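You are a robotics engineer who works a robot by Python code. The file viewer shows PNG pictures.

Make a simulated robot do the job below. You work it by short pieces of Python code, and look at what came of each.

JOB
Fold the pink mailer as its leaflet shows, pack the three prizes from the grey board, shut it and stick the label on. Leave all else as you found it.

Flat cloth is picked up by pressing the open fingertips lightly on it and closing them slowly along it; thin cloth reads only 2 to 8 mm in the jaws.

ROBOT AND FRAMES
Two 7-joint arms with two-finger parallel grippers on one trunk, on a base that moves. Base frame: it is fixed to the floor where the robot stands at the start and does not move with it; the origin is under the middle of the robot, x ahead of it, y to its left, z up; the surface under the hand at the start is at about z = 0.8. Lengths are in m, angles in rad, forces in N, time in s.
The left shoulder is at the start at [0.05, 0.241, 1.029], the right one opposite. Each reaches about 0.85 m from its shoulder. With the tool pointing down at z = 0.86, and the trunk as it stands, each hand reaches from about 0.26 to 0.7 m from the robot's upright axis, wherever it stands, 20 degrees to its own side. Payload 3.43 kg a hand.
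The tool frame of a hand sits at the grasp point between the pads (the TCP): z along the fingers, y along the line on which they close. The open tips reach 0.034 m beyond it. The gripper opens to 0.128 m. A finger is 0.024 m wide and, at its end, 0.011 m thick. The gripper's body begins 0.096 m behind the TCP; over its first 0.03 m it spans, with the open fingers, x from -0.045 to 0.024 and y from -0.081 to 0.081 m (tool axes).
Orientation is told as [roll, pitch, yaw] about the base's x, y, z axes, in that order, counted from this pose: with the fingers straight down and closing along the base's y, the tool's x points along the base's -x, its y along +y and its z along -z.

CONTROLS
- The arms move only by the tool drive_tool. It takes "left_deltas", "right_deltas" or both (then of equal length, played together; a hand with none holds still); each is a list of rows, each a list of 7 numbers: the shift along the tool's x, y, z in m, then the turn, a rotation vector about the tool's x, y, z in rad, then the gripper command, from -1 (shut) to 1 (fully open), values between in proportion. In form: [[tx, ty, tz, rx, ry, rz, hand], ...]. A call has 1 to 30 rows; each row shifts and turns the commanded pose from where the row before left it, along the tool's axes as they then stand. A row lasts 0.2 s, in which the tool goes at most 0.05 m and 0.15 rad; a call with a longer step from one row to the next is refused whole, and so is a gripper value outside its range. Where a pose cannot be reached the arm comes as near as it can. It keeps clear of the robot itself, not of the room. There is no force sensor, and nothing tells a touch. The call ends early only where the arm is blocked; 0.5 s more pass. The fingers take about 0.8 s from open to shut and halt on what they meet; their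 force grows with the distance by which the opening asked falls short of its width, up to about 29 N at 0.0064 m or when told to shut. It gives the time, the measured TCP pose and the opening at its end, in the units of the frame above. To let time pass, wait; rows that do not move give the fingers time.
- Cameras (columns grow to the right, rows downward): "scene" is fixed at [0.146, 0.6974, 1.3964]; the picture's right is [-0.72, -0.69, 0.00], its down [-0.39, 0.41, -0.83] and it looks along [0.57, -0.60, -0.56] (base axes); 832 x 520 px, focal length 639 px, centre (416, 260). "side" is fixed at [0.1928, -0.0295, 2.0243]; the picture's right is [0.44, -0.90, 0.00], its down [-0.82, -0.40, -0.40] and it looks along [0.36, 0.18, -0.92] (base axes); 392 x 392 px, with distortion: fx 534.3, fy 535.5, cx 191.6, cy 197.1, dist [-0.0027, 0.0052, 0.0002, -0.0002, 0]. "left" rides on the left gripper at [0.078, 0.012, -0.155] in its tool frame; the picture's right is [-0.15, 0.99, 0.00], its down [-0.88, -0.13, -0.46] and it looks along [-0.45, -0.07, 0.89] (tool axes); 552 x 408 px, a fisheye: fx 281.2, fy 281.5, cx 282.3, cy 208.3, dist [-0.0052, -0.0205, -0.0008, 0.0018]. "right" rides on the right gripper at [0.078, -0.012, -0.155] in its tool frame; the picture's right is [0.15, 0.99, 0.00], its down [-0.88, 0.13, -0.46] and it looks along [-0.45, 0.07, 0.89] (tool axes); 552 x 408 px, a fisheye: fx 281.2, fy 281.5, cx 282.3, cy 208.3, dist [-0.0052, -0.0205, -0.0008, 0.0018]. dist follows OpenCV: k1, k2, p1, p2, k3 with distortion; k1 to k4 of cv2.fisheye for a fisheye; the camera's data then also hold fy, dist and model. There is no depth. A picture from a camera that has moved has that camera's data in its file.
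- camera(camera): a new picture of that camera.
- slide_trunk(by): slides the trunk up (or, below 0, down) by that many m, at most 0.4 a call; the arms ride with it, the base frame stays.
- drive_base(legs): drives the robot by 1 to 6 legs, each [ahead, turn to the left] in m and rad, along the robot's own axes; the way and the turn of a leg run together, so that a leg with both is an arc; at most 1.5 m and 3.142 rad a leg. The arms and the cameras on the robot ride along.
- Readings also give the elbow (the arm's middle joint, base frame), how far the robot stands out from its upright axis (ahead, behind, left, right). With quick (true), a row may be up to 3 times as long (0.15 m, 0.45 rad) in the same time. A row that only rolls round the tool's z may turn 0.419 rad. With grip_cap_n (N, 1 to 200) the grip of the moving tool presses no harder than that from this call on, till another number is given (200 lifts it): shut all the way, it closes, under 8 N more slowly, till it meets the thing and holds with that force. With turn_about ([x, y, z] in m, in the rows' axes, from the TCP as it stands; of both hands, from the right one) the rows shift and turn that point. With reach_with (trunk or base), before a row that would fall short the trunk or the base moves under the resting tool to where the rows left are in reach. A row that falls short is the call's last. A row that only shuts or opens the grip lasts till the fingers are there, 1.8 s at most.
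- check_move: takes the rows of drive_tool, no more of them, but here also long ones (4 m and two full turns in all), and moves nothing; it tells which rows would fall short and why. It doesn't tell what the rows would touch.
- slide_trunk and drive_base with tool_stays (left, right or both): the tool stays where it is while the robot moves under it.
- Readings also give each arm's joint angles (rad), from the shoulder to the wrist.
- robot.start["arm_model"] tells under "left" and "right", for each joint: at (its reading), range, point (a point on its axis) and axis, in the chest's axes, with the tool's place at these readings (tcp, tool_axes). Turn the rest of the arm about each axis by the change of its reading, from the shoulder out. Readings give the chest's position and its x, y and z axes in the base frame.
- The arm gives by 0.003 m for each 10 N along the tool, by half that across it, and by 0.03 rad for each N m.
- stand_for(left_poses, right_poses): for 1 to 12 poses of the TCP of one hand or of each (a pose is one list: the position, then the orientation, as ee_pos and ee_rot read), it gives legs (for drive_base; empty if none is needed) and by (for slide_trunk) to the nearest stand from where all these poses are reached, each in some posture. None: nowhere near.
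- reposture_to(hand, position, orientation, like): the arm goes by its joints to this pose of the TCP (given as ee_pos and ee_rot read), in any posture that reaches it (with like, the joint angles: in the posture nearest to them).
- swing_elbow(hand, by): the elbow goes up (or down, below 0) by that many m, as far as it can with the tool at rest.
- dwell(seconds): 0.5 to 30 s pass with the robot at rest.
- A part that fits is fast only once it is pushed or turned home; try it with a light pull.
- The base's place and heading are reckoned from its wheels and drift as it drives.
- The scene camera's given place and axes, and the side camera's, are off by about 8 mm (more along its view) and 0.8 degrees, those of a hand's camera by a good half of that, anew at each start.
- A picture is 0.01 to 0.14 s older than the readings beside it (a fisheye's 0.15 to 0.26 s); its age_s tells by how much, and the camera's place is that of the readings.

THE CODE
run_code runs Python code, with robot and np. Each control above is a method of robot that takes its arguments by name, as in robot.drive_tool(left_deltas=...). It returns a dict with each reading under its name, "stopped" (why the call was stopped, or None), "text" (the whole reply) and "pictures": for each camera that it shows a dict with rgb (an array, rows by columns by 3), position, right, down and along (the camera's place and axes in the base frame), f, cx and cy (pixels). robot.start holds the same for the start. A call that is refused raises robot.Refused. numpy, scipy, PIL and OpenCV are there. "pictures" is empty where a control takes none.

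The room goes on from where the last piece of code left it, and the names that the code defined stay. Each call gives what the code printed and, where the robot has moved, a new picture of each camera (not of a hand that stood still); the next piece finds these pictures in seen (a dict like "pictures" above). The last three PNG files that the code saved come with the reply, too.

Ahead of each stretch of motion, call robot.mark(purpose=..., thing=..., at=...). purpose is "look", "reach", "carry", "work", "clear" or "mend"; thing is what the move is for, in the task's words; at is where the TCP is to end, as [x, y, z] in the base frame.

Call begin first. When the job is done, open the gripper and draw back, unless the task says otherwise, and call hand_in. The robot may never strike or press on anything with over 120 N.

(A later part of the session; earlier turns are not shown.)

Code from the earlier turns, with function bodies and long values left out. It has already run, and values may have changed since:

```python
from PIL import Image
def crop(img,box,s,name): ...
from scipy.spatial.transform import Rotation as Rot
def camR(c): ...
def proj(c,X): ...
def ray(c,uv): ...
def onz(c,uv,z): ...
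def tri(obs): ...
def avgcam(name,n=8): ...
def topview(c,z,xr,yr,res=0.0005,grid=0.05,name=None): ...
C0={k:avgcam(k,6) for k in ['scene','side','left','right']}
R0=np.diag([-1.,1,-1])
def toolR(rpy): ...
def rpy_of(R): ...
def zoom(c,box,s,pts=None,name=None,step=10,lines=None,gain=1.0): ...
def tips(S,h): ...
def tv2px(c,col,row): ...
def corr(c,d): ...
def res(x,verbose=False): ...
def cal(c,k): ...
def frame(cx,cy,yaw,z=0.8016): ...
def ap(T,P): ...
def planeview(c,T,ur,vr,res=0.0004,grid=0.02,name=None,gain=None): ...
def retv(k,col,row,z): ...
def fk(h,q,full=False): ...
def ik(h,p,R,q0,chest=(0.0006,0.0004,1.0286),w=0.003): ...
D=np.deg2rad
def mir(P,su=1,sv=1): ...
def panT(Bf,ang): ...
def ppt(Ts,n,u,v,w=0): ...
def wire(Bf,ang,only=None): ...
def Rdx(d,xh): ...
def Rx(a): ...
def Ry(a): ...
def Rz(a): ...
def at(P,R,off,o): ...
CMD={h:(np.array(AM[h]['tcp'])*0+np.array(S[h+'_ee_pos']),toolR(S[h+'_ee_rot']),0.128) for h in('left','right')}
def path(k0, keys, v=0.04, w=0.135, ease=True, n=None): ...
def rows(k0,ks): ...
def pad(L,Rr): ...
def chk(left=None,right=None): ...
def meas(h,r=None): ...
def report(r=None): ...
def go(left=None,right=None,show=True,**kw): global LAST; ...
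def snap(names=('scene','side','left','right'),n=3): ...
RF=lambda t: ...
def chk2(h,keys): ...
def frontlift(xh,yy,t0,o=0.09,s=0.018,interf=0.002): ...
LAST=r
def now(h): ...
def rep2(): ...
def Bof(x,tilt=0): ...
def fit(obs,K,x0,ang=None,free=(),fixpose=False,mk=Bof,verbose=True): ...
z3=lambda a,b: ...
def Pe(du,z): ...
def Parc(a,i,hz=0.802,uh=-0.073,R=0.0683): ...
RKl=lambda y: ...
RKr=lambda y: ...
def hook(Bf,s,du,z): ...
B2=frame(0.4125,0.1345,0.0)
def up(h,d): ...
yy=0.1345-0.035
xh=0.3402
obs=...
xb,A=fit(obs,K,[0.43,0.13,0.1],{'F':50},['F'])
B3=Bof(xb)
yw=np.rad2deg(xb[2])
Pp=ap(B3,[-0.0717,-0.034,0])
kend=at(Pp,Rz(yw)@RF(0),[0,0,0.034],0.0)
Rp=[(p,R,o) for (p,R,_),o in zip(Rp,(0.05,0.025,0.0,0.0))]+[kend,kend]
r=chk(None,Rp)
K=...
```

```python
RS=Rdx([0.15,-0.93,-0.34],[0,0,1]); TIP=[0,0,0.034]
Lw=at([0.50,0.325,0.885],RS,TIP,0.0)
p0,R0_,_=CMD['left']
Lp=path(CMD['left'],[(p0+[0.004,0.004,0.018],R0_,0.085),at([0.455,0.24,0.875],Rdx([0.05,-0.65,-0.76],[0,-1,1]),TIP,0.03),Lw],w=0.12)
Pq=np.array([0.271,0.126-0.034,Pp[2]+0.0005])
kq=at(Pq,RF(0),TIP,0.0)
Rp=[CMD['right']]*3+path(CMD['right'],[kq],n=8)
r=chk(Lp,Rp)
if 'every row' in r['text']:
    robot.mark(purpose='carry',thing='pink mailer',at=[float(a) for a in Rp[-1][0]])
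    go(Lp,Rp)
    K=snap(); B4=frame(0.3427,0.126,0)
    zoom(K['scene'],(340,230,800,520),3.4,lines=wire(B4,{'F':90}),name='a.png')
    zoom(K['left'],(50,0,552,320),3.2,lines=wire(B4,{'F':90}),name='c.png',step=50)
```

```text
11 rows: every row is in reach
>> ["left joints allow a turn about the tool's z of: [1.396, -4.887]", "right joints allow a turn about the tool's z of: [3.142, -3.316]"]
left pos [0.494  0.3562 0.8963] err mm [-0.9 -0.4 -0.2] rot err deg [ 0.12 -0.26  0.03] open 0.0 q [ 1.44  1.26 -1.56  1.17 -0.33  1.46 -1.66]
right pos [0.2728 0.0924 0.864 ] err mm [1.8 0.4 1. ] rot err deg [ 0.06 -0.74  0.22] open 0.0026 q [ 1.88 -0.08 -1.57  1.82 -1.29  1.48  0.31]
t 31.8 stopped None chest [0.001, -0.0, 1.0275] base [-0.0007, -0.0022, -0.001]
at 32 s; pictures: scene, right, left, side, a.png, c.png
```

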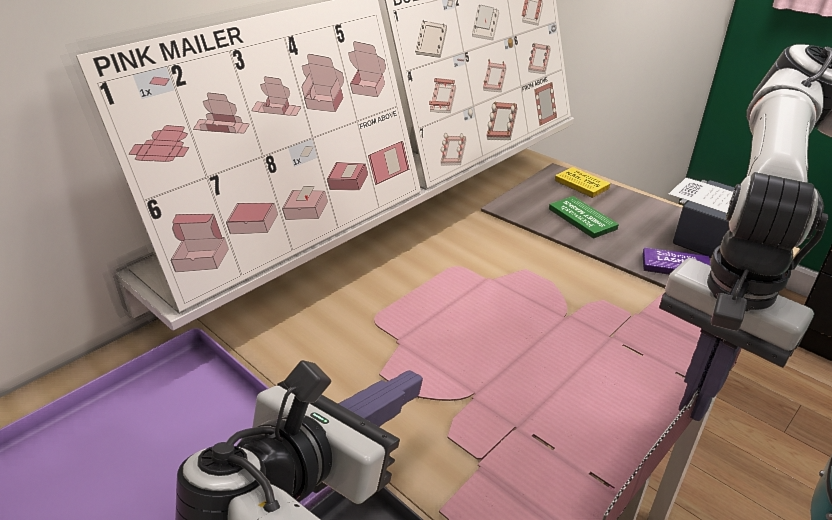

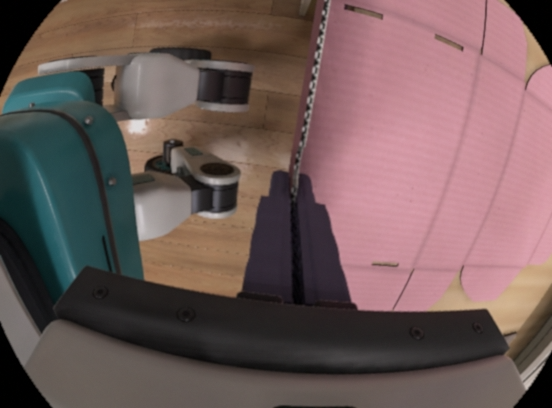

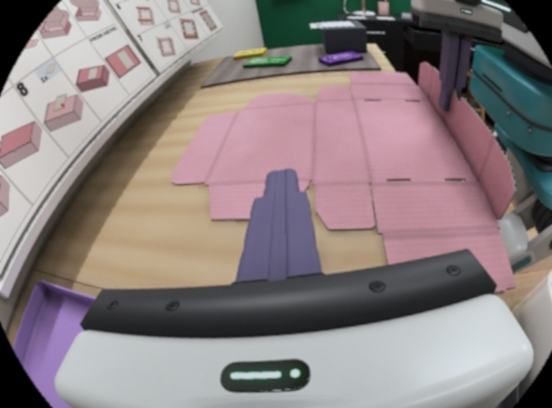

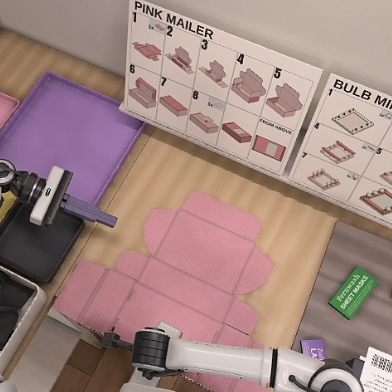

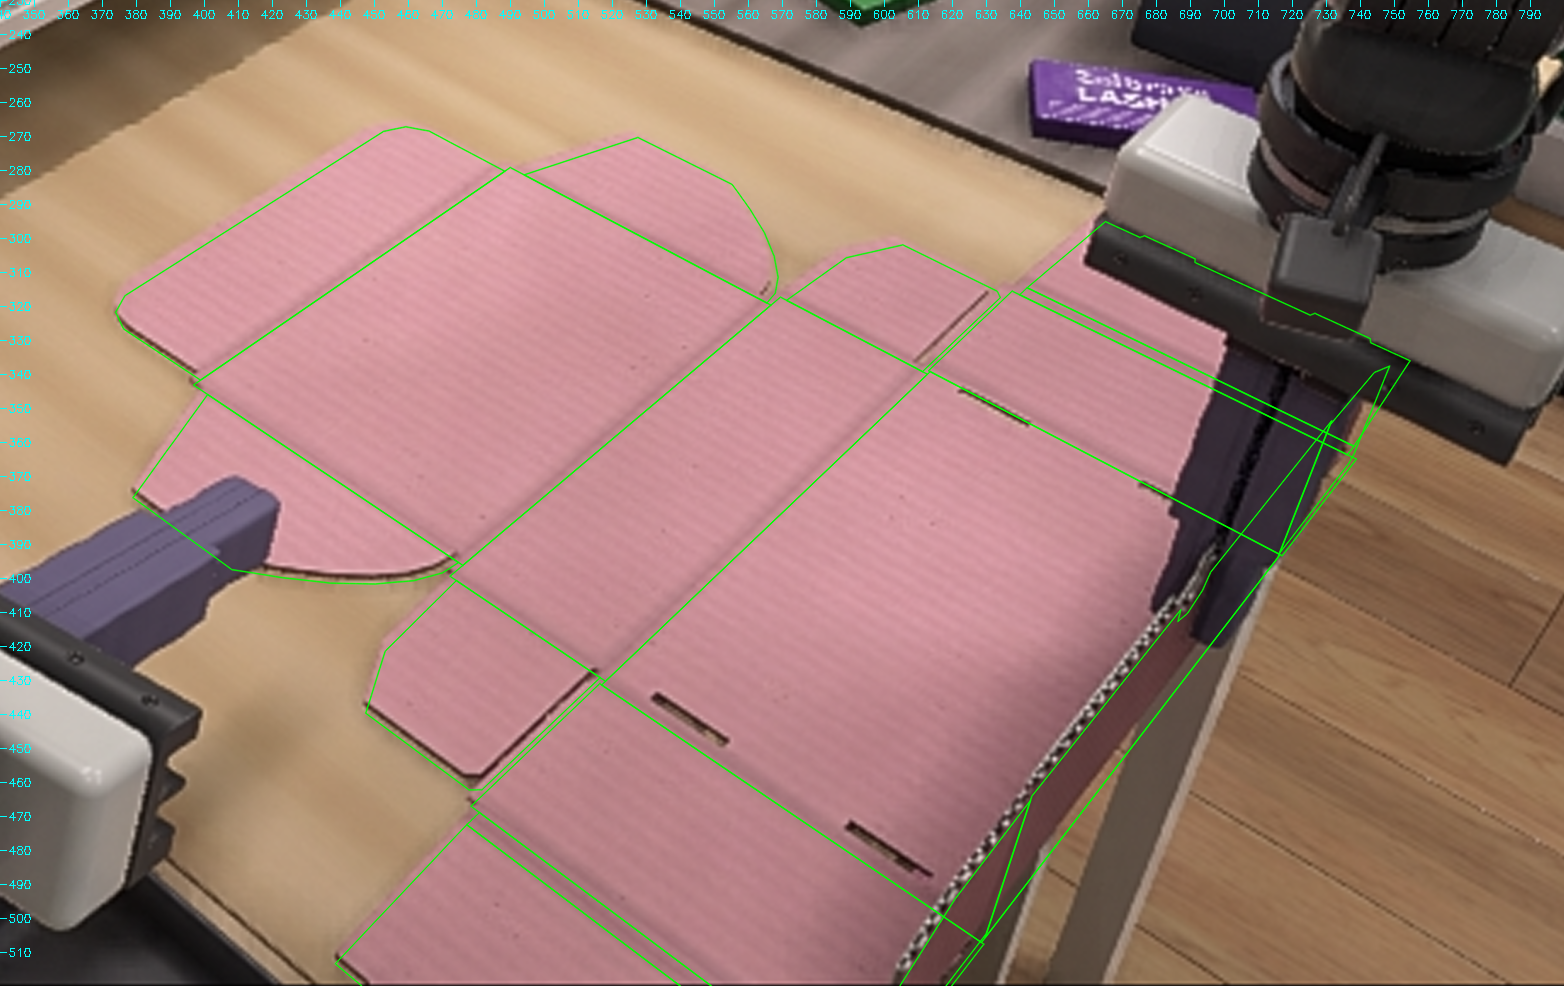

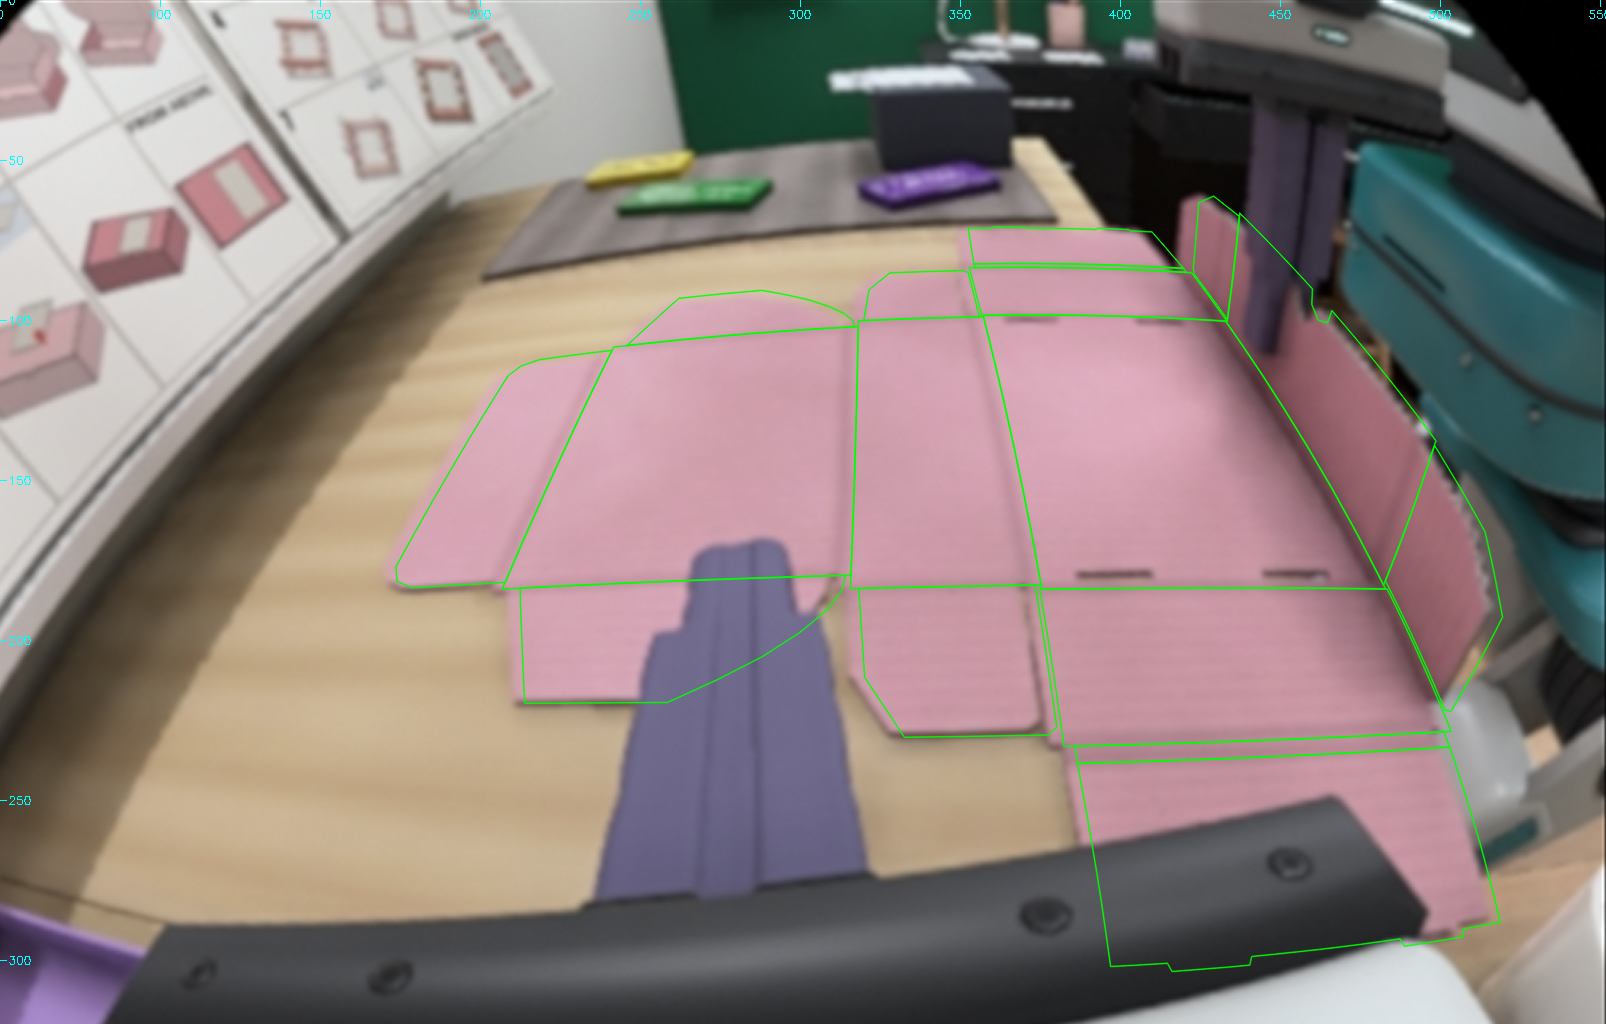

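```python
Rp=[at(Pq+[0.032*(1-np.cos(D(b)))+0.001,0,-0.0012-0.032*np.sin(D(b))],RF(0),TIP,0.0) for b in (3,8,14,20,24,25)]
robot.mark(purpose='work',thing='front wall of the pink mailer',at=[float(a) for a in Rp[-1][0]])
go(None,Rp)
K=snap()
```

```text
>> ["right joints allow a turn about the tool's z of: [2.967, -3.316]"]
left pos [0.494  0.3567 0.8962] err mm [-0.9  0.1 -0.3] rot err deg [ 0.13 -0.3   0.08] open 0.0 q [ 1.44  1.26 -1.56  1.17 -0.33  1.46 -1.66]
right pos [0.2739 0.0916 0.8519] err mm [-1.1 -0.4  3.6] rot err deg [ 0.   -0.52  0.22] open 0.0026 q [ 1.86 -0.08 -1.59  1.82 -1.31  1.46  0.3 ]
t 33.3 stopped None chest [-0.0005, 0.0002, 1.0277] base [-0.0007, -0.0022, -0.001]
at 33 s; pictures: scene, right, side
```

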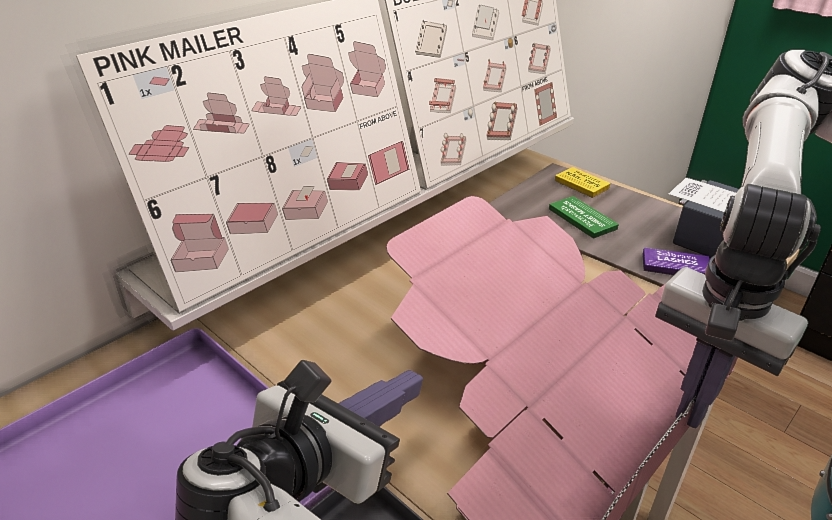

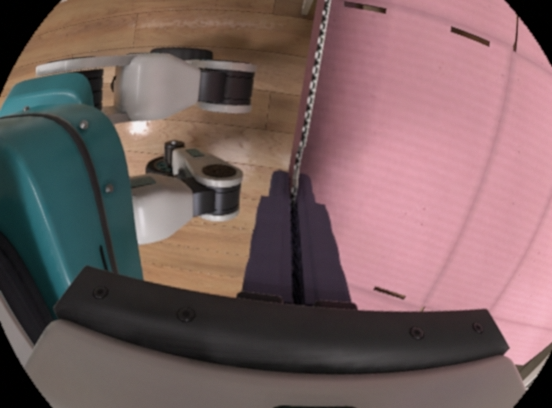

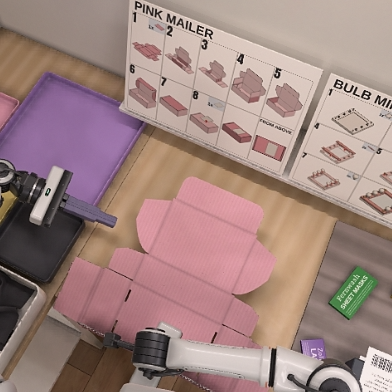

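```python
def Btilt(x):
    # x: hinge x, centre y, yaw, hinge z, tilt
    T=frame(x[0],x[1],x[2],x[3]); M=np.eye(4); M[:3,:3]=Ry(-np.rad2deg(x[4])); N=np.eye(4); N[0,3]=0.0717; return T@M@N
obs=[('scene','base',38,106,(553.3,429)),('scene','base',-38,106,(603.5,481)),('scene','base',38,-106,(643,337)),('scene','L',142.5,102,(489,359)),('scene','Wl',252,162,(391,318)),('scene','L',280,102,(412,283)),('scene','Wr',252,-162,(547,216)),('scene','Il',66,254.5,(448,494)),
('right','base',38,106,(470,37)),('right','base',-38,106,(366,8)),('right','base',-38,-106,(390,293)),('side','Il',66,254.5,(78,257)),('side','Wl',252,162,(149,198.5)),('side','Wr',252,-162,(276,255)),('scene','T',335,93,(387.5,243))]
xt,A=fit(obs,K,[0.274,0.126,0,0.79,0.35],{'F':110},['B','L','T','Sl','Wl','Wr'],mk=Btilt); Bt=Btilt(xt); A['F']=90+np.rad2deg(xt[4]); print(np.rad2deg(xt[4]))
zoom(K['scene'],(340,180,800,520),3.4,lines=wire(Bt,A),name='a.png')
zoom(K['left'],(50,0,552,320),3.2,lines=wire(Bt,A),name='c.png',step=50)
Ts=panT(Bt,A)
for u,v,n in((200,162,'Wl'),(252,162,'Wl'),(200,100,'L'),(141,100,'L'),(252,100,'L'),(122,177,'eBl')): print(u,v,ppt(Ts,n,u,v).round(3))
print('tray',tri([(K['scene'],(350,466)),(K['side'],(90,214))]))
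```

```text
pose [0.2742 0.1205 0.0085 0.7897 0.3736] {'B': np.float64(1.3), 'L': np.float64(-3.3), 'T': np.float64(16.3), 'Sl': np.float64(-1.5), 'Wl': np.float64(3.4), 'Wr': np.float64(2.9)} res [-0.3, -0.4, 1.6, 0.3, -0.6, -0.3, 0.2, 0.2, -0.1, 0.1, -2.8, -1.0, -0.6, -0.3, -0.3, 0.1, 1.5, 0.9, -0.1, 0.4, -54.5, -18.8, -1.2, -0.0, -4.3, 0.3, 1.6, 4.0, 1.1, 0.9]
21.406373425635085
200 162 [0.525 0.285 0.892]
252 162 [0.574 0.285 0.909]
200 100 [0.526 0.223 0.888]
141 100 [0.471 0.222 0.869]
252 100 [0.575 0.223 0.906]
122 177 [0.453 0.299 0.861]
tray (array([0.51179754, 0.41081911, 0.81344577]), [array([-0.7, -0.4]), array([-0. ,  0.4])])
at 33 s; pictures: a.png, c.png
```

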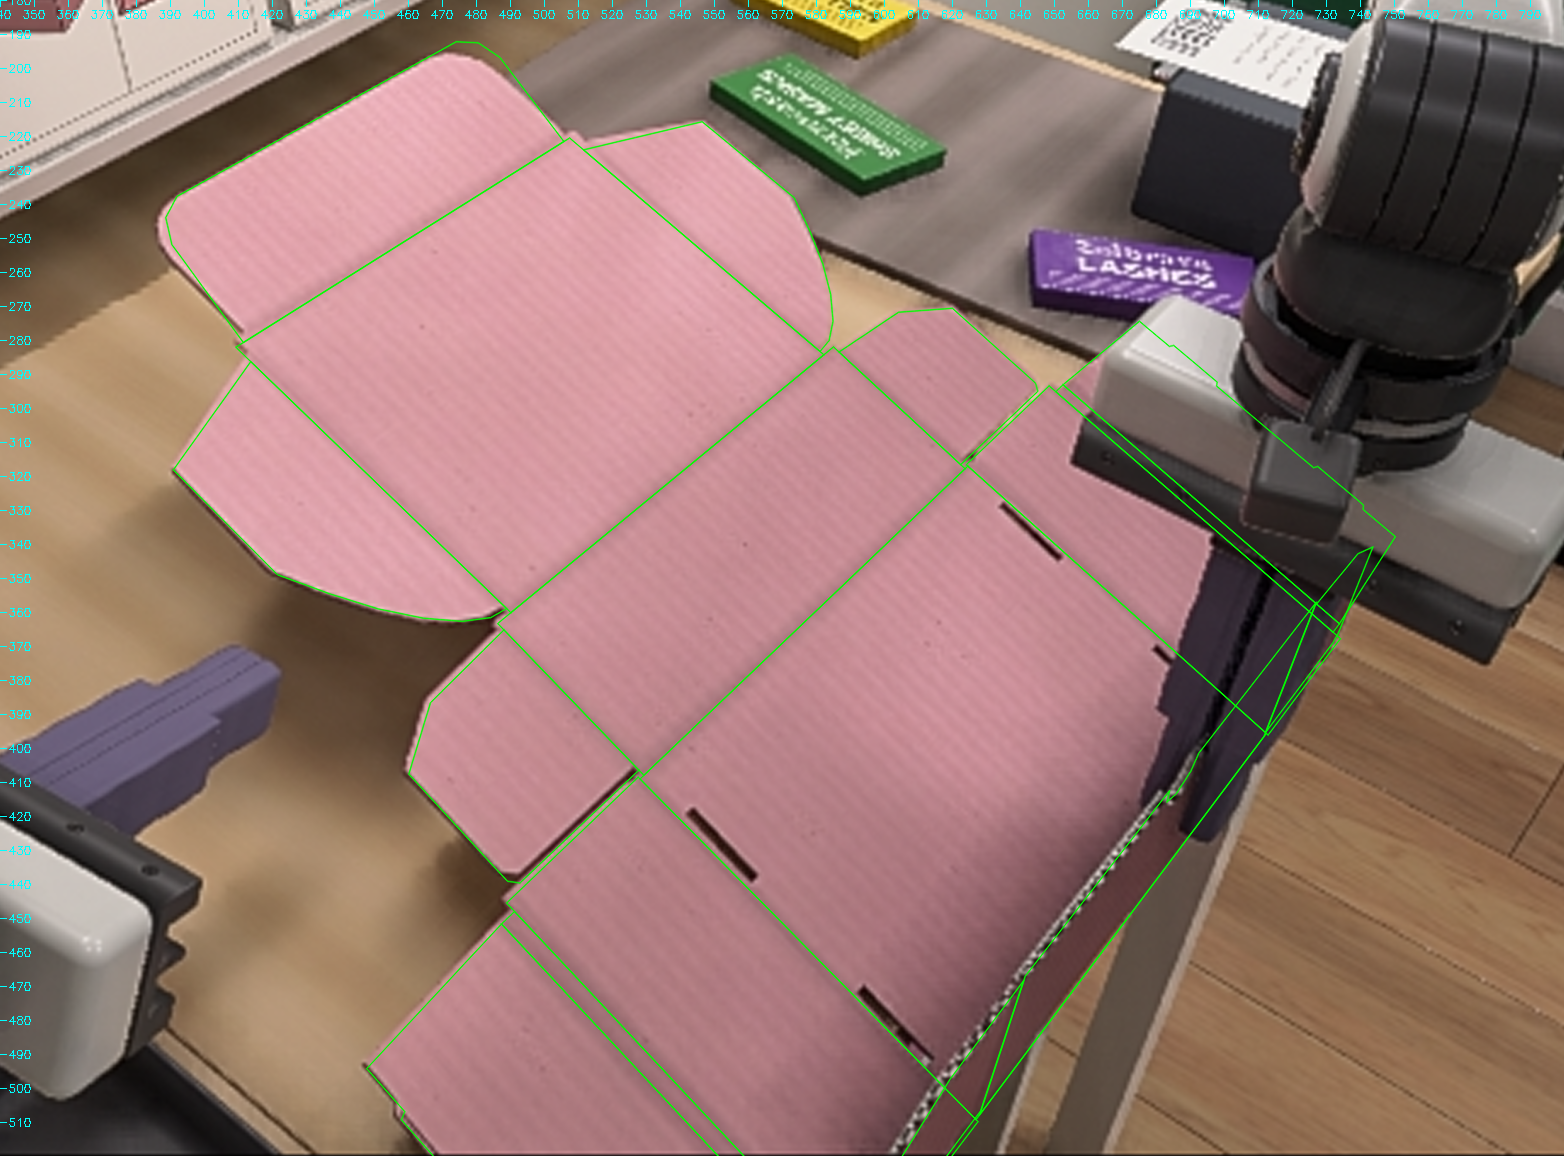

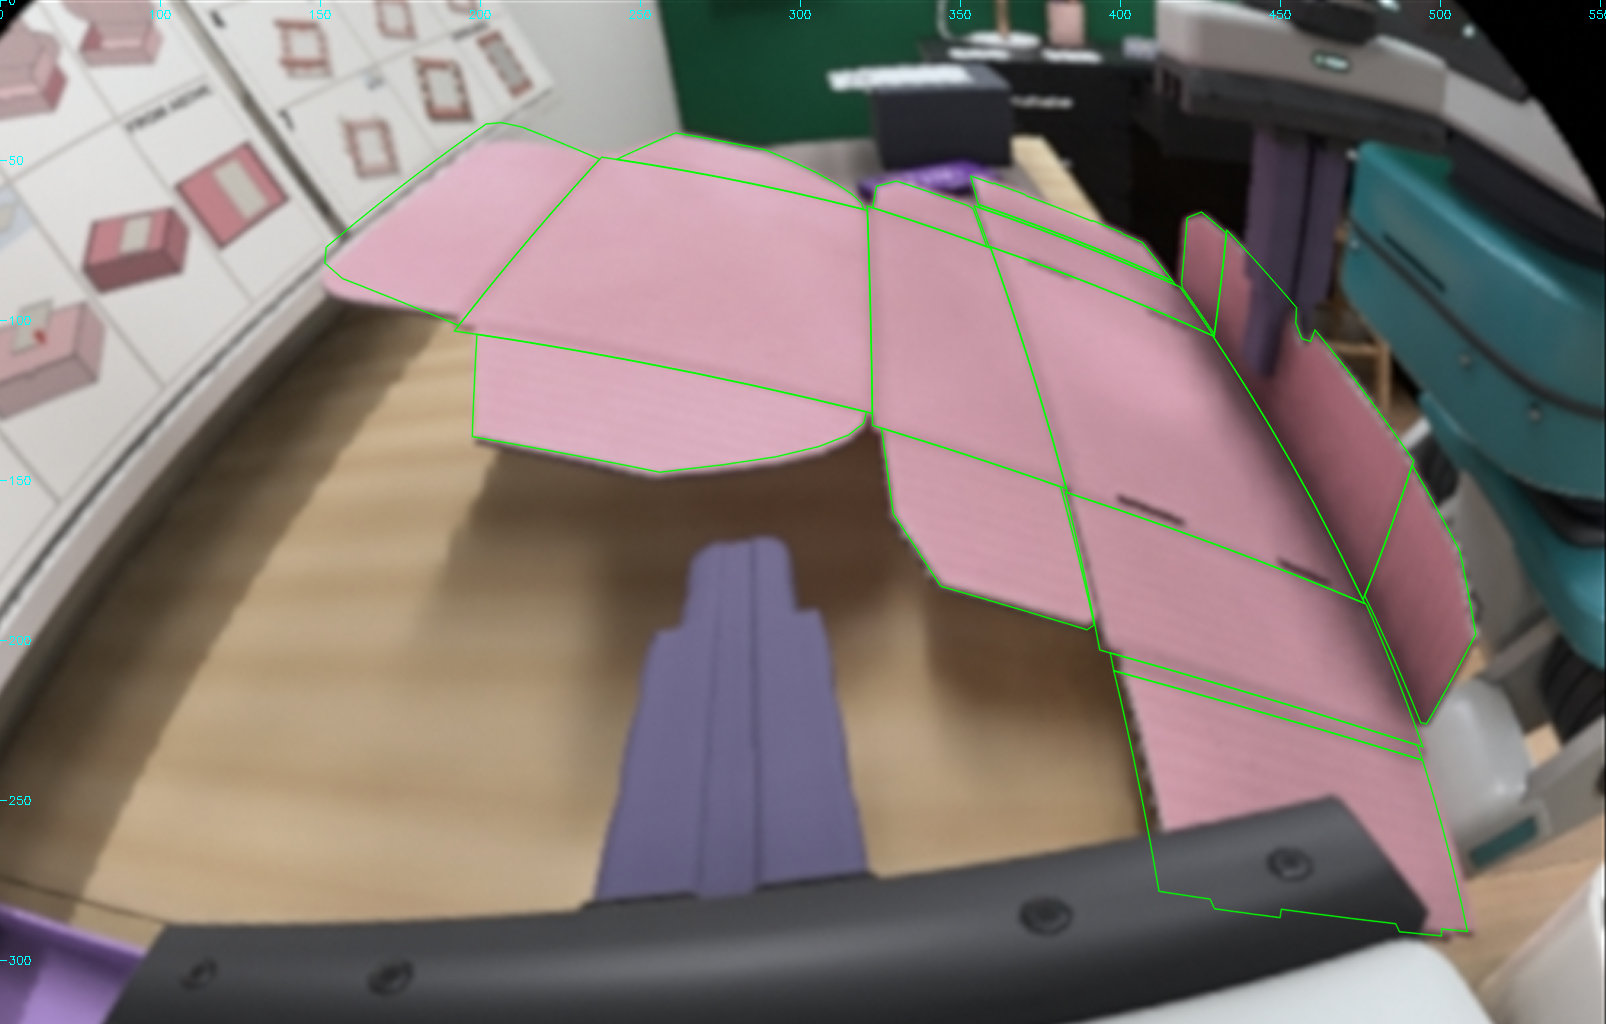

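```python
RS2=Rdx([-0.12,-0.96,-0.255],[0,0,1])
Lp=path(CMD['left'],[at([0.527,0.265,0.857],Rdx([0.03,-0.96,-0.27],[0,0,1]),TIP,0.0),at([0.527,0.19,0.842],RS2,TIP,0.0)],v=0.03)
n=len(Lp)
p0,R0_,_=CMD['right']
yh=0.123+0.070
Rp=[CMD['right']]*n+[(p0,R0_,0.03),(p0,R0_,0.04),(p0+[0.002,0,0.004],R0_,0.05)]
kh=at([0.356,yh,0.838],RF(8),[0,0.05,0.034],0.10)
Rp+=path(Rp[-1],[at([0.295,0.13,0.838],RF(3),TIP,0.09),kh],v=0.03)
r=chk(Lp,Rp)
if 'every row' in r['text']:
    robot.mark(purpose='reach',thing='back wall of the pink mailer',at=[float(a) for a in Lp[-1][0]])
    go(Lp,Rp)
    K=snap()
    zoom(K['scene'],(340,180,800,520),3.4,lines=wire(Bt,A),name='a.png')
    zoom(K['left'],(50,0,552,320),3.2,lines=wire(Bt,A),name='c.png',step=50)
    zoom(K['right'],(50,0,552,320),3.2,lines=wire(Bt,A),name='b.png',step=50)
```

```text
14 rows: right hand would fall short: row 13, 14 (row 13: the arm would meet the robot's body; short by 0.021 m and 0.035 rad; no clear posture reaches the last pose from here; it does with the tool turned by [0.192, 0.192, 0.017] rad about the base axes; with reach_with the robot looks for a place from which the rows are in reach)
at 33 s; pictures: scene, side
```

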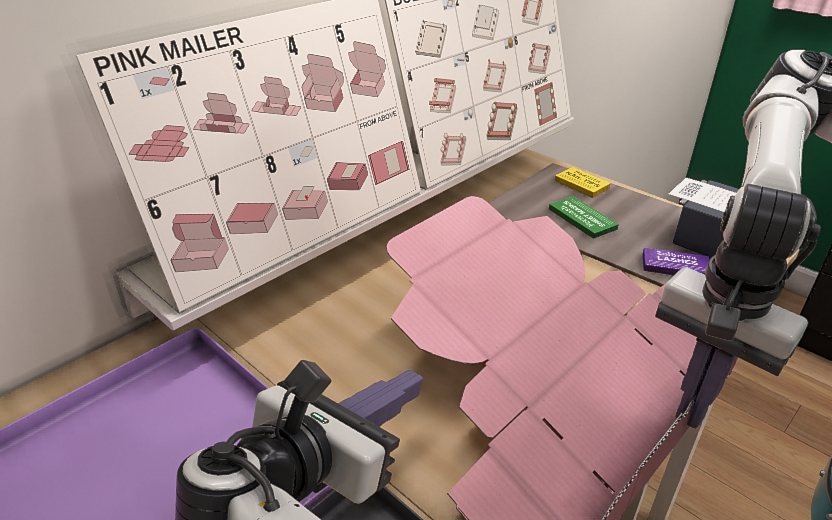

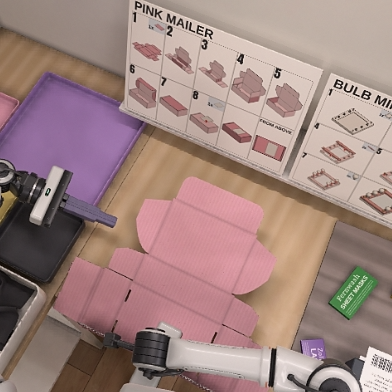

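```python
RHr=lambda t,r: Ry(-t)@Rx(r)@Rz(-90)@R0
for rr in (20,28):
  for t in (8,):
    offF=[-0.0115,0.045,0.034]
    ks=[at([0.295,0.13,0.838],RHr(3,rr/2),TIP,0.09),at([0.356,yh,0.838],RHr(t,rr),offF,0.09),at([0.361,yh,0.799],RHr(t,rr),offF,0.09),at([0.315,yh,0.799],RHr(t,rr),[-0.0115,0.02,0.034],0.04),at([0.28,yh,0.799],RHr(t,rr),[-0.0115,0.0,0.034],0.0)]
    print(rr,t); chk2('right',ks)
chk2('left',[Lp[-1],at([0.47,0.19,0.855],RS2,TIP,0.0),at([0.40,0.19,0.865],RS2,TIP,0.0)])
```

```text
20 8
right every row is in reach
28 8
right every row is in reach
left every row is in reach
at 33 s; pictures: scene, side
```

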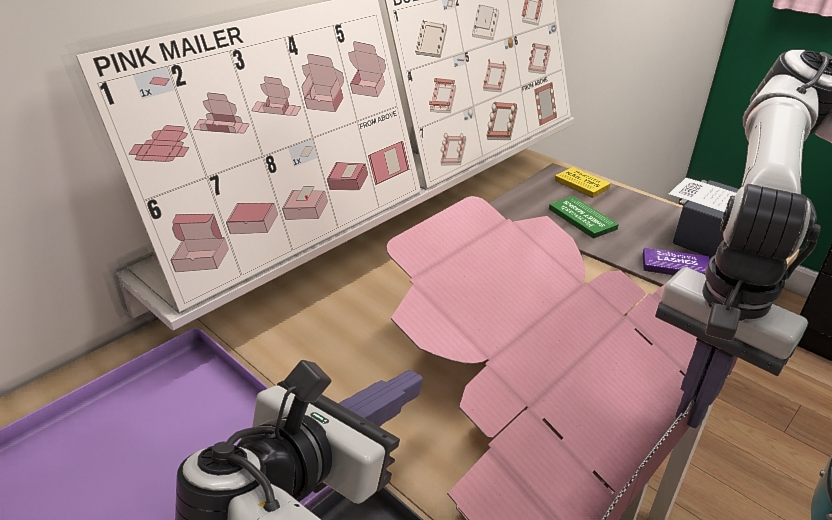

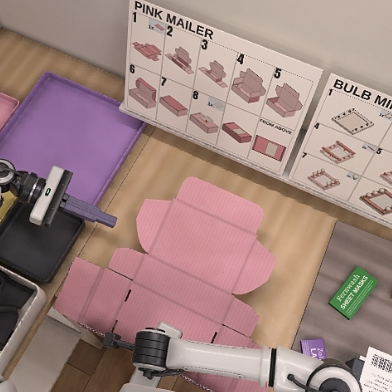

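```python
Rp=[CMD['right']]*(n-1)+[(p0,R0_,0.03),(p0,R0_,0.04),(p0+[0.002,0,0.004],R0_,0.05)]
RHb=RHr(8,22)
kh=at([0.356,yh,0.836],RHb,[-0.0115,0.05,0.034],0.10)
Rp+=path(Rp[-1],[at([0.295,0.13,0.836],RHr(3,9),TIP,0.09),kh],v=0.03)
r=chk(Lp,Rp)
if 'every row' in r['text']:
    robot.mark(purpose='reach',thing='back wall of the pink mailer',at=[float(a) for a in Lp[-1][0]])
    go(Lp,Rp)
    K=snap()
    zoom(K['scene'],(340,180,800,520),3.4,lines=wire(Bt,A),name='a.png')
    zoom(K['left'],(50,0,552,320),3.2,lines=wire(Bt,A),name='c.png',step=50)
    zoom(K['right'],(50,0,552,320),3.2,lines=wire(Bt,A),name='b.png',step=50)
```

```text
13 rows: every row is in reach
>> ["left joints allow a turn about the tool's z of: [1.222, -5.061]", "right joints allow a turn about the tool's z of: [2.618, -3.316]"]
left pos [0.5311 0.2214 0.8517] err mm [ 0.  -1.2  1. ] rot err deg [ 0.29 -0.04 -0.14] open 0.0 q [ 1.34  0.83 -1.56  0.93 -0.29  1.54 -1.79]
right pos [0.3007 0.1925 0.8628] err mm [-0.8  1.6 -1.7] rot err deg [-0.47  0.16  0.22] open 0.1 q [ 1.81 -0.12 -1.58  1.78 -1.6   1.17  0.35]
t 36.6 stopped None chest [-0.0006, 0.0003, 1.0309] base [-0.0007, -0.0022, -0.001]
at 37 s; pictures: scene, right, left, side, a.png, c.png, b.png
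```

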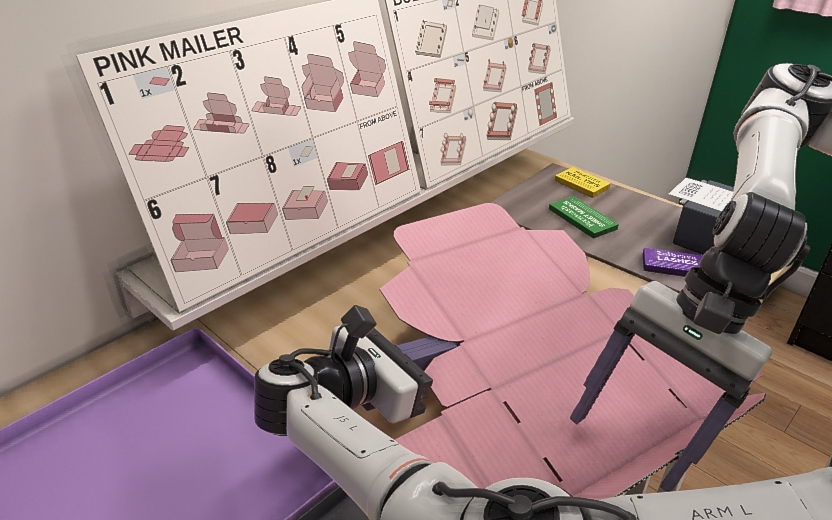

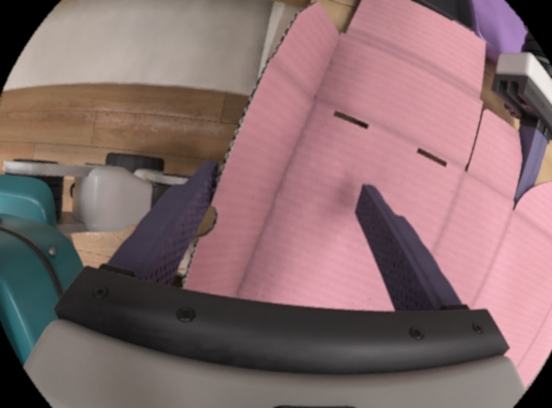

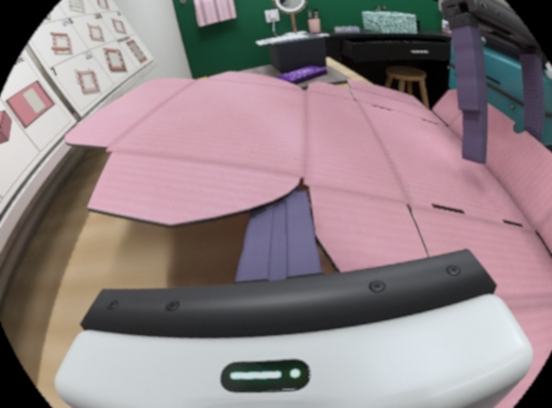

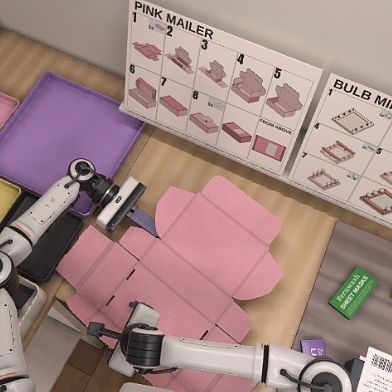

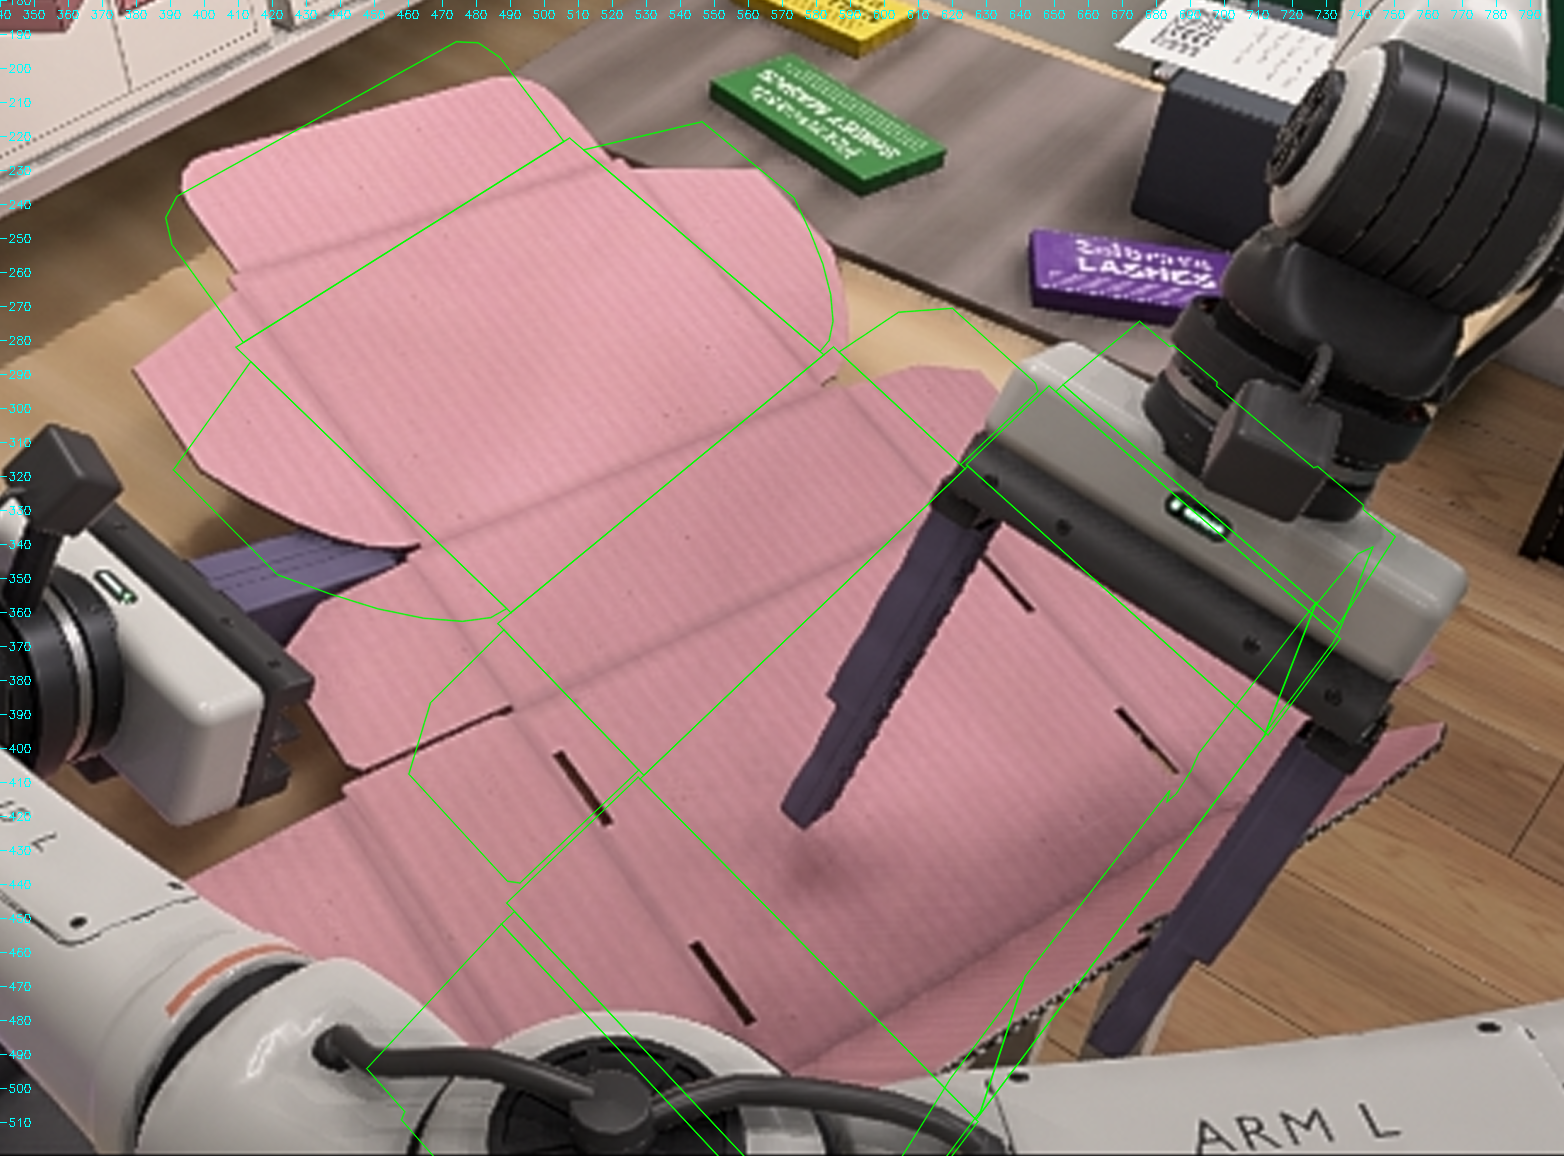

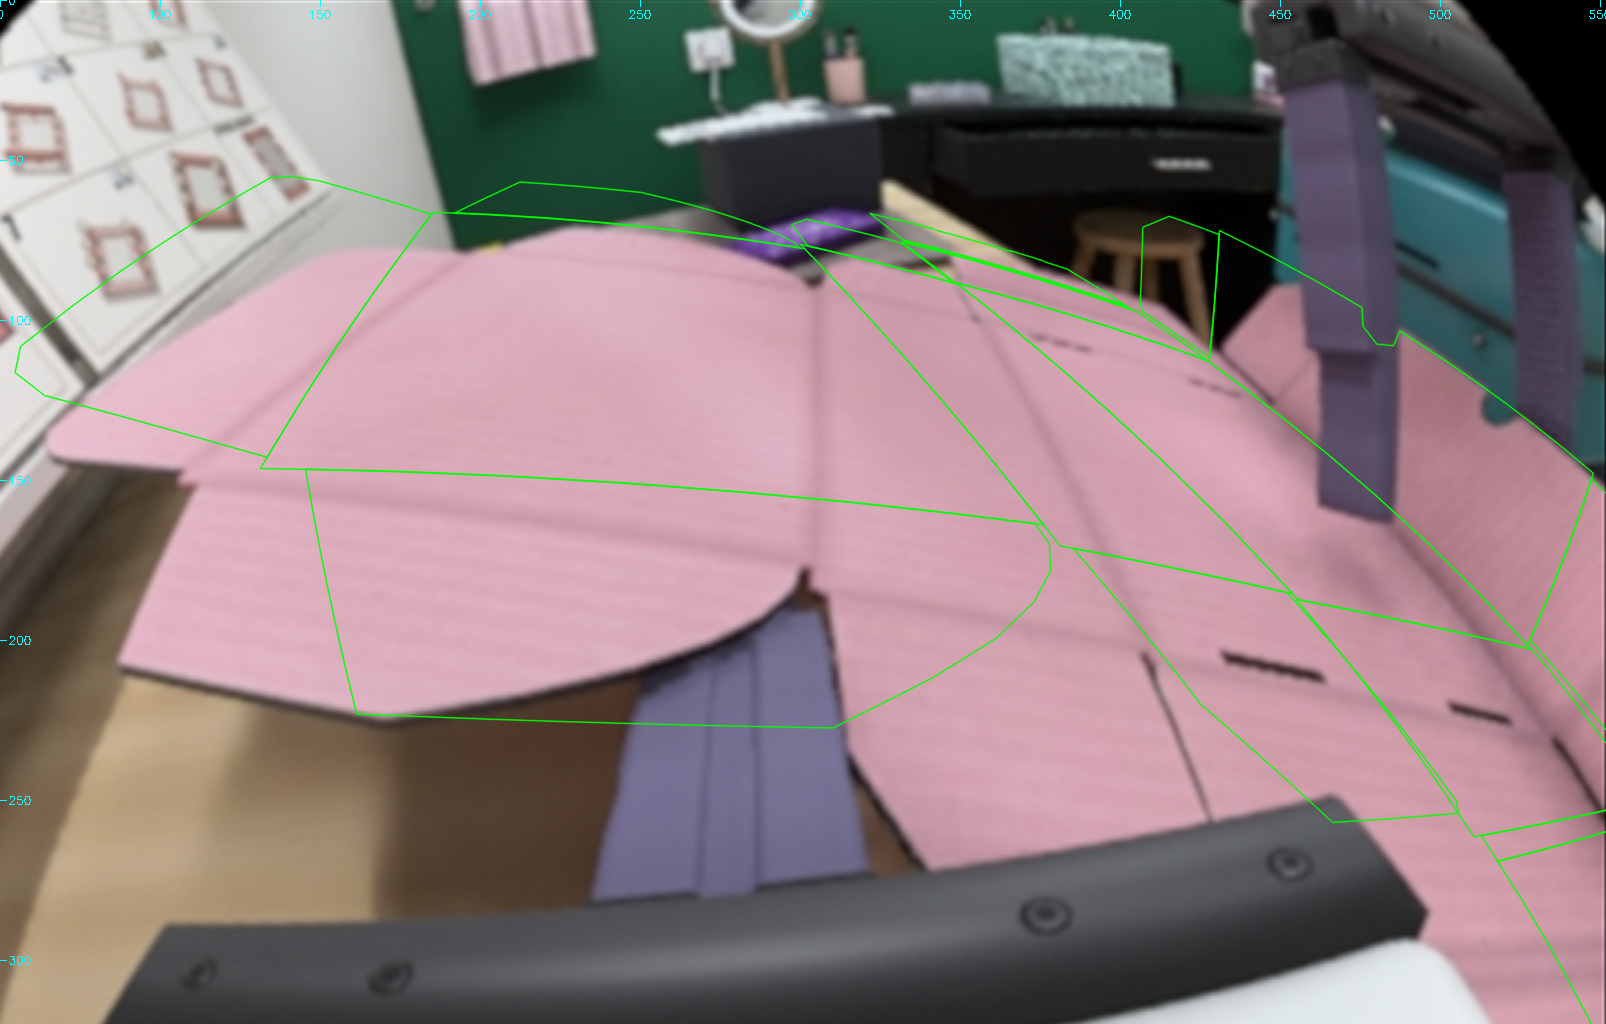

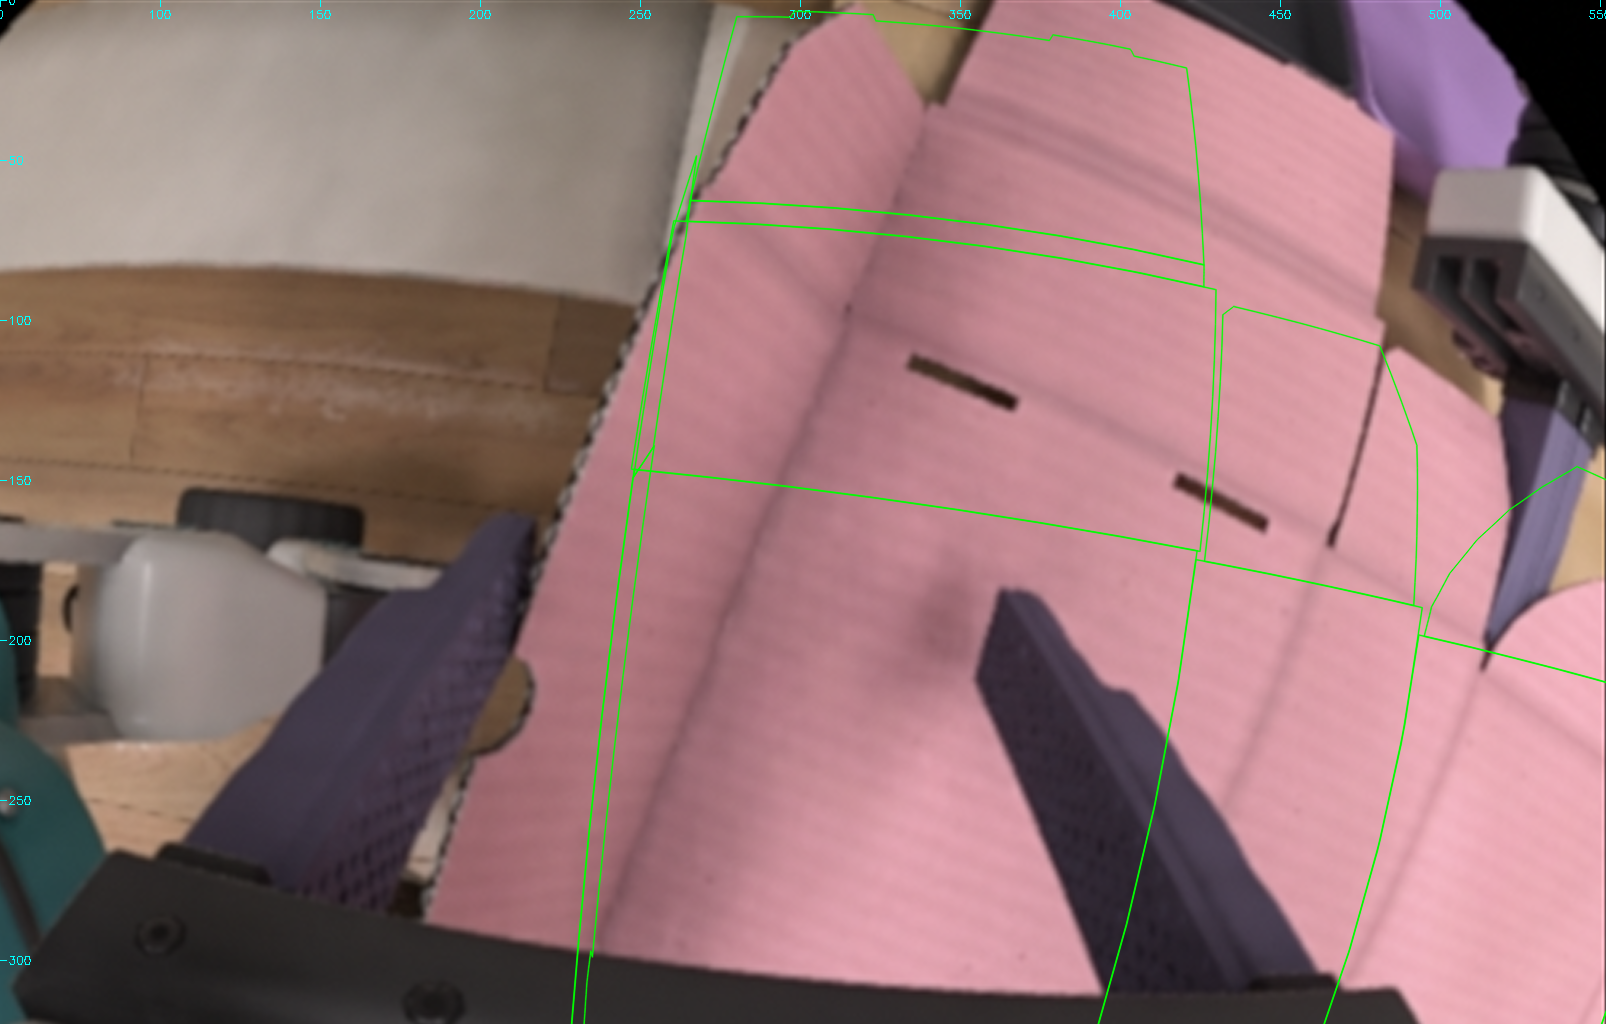

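```python
def B6(x):
    T=np.eye(4); T[:3,:3]=Rot.from_euler('xyz',[x[3],x[4],x[5]]).as_matrix(); T[:3,3]=x[:3]; return T
za=lambda a,b:(340+a/3.4,180+b/3.4)
zc=lambda a,b:(50+a/3.2,b/3.2)
obs=[('scene','base',38,106,za(583,788)),('scene','base',-38,106,za(723,983)),('scene','base',-38,-106,za(1148,741)),('scene','L',142.5,102,za(418,546)),('scene','Wl',252,162,za(134,371)),('scene','L',142.5,-102,za(823,385)),('scene','Wr',252,-162,za(760,169)),('scene','base',73,110,za(511,708)),('scene','Sl',72.5,181.5,za(343,790)),
('right','base',-38,106,zc(962,382)),('right','base',38,106,zc(1221,502)),('right','L',142.5,102,zc(1482,668)),('right','F',-129.5,0,zc(533,690)),('right','Il',66,254.5,zc(1393,130)),('right','eFl',-122,177,zc(793,45)),
('left','base',38,106,zc(1272,666)),('left','base',-38,106,zc(1480,713)),('left','L',142.5,102,zc(805,568)),('left','Wl',252,162,zc(120,663)),('left','F',-129.5,0,zc(1490,420)),('left','L',280,102,zc(180,482))]
x6,A=fit(obs,K,[0.36,0.15,0.82,0,-0.3,-0.25],{'F':65},['F','B','L','Sl','Wl','Wr','eFl'],mk=B6); Bt=B6(x6); print(np.rad2deg(x6[3:]))
zoom(K['scene'],(340,180,800,520),3.4,lines=wire(Bt,A),name='a.png')
zoom(K['right'],(50,0,552,320),3.2,lines=wire(Bt,A),name='b.png',step=50)
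a=zoom(C0['side'],(0,150,160,330),5); b=zoom(K['side'],(0,150,160,330),5,lines=wire(Bt,A)); Image.fromarray(np.hstack([a,b])).save('c.png')
Ts=panT(Bt,A)
for u,v,n in((66,254.5,'Il'),(-66,254.5,'Il'),(-71.7,111,'base'),(-71.7,-111,'base'),(71.7,111,'base'),(71.7,-111,'base'),(66,-254.5,'Ir'),(-66,-254.5,'Ir'),(122,177,'eBl'),(135,152,'eBl'),(141,105,'B'),(-140,30,'F')): print(n,u,v,ppt(Ts,n,u,v).round(3))
print(tips(LAST,'right').round(3))
```

```text
pose [ 0.3607  0.1515  0.8194  0.0542 -0.3069 -0.2461] {'F': np.float64(67.4), 'B': np.float64(-2.4), 'L': np.float64(1.0), 'Sl': np.float64(0.4), 'Wl': np.float64(3.8), 'Wr': np.float64(-1.6), 'eFl': np.float64(-15.4)} res [0.0, 0.6, -0.3, 1.7, 0.4, 0.3, 0.8, 0.8, -0.7, -0.2, 0.4, -0.2, 0.1, 0.1, 1.1, 0.4, 0.4, -0.2, 0.2, 2.1, 1.1, 2.2, -0.1, 2.2, -0.2, 6.4, 0.7, 2.0, -0.2, -6.7, 1.3, 0.2, 0.5, 1.2, -0.2, 0.1, -2.5, 0.3, 0.9, 0.6, -1.7, 0.2]
[  3.1062426  -17.58259358 -14.10113285]
Il 66 254.5 [0.479 0.384 0.853]
Il -66 254.5 [0.357 0.414 0.813]
base -71.7 111 [0.32  0.276 0.803]
base -71.7 -111 [0.269 0.06  0.792]
base 71.7 111 [0.452 0.243 0.847]
base 71.7 -111 [0.402 0.027 0.835]
Ir 66 -254.5 [ 0.364 -0.111  0.826]
Ir -66 -254.5 [ 0.242 -0.081  0.786]
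eBl 122 177 [0.514 0.295 0.863]
eBl 135 152 [0.521 0.268 0.865]
B 141 105 [0.516 0.221 0.865]
F -140 30 [0.258 0.205 0.851]
[[0.354 0.216 0.843]
 [0.355 0.194 0.834]
 [0.365 0.216 0.844]
 [0.366 0.194 0.835]
 [0.255 0.216 0.829]
 [0.256 0.194 0.82 ]
 [0.244 0.216 0.828]
 [0.245 0.194 0.819]]
at 37 s; pictures: a.png, b.png, c.png
```

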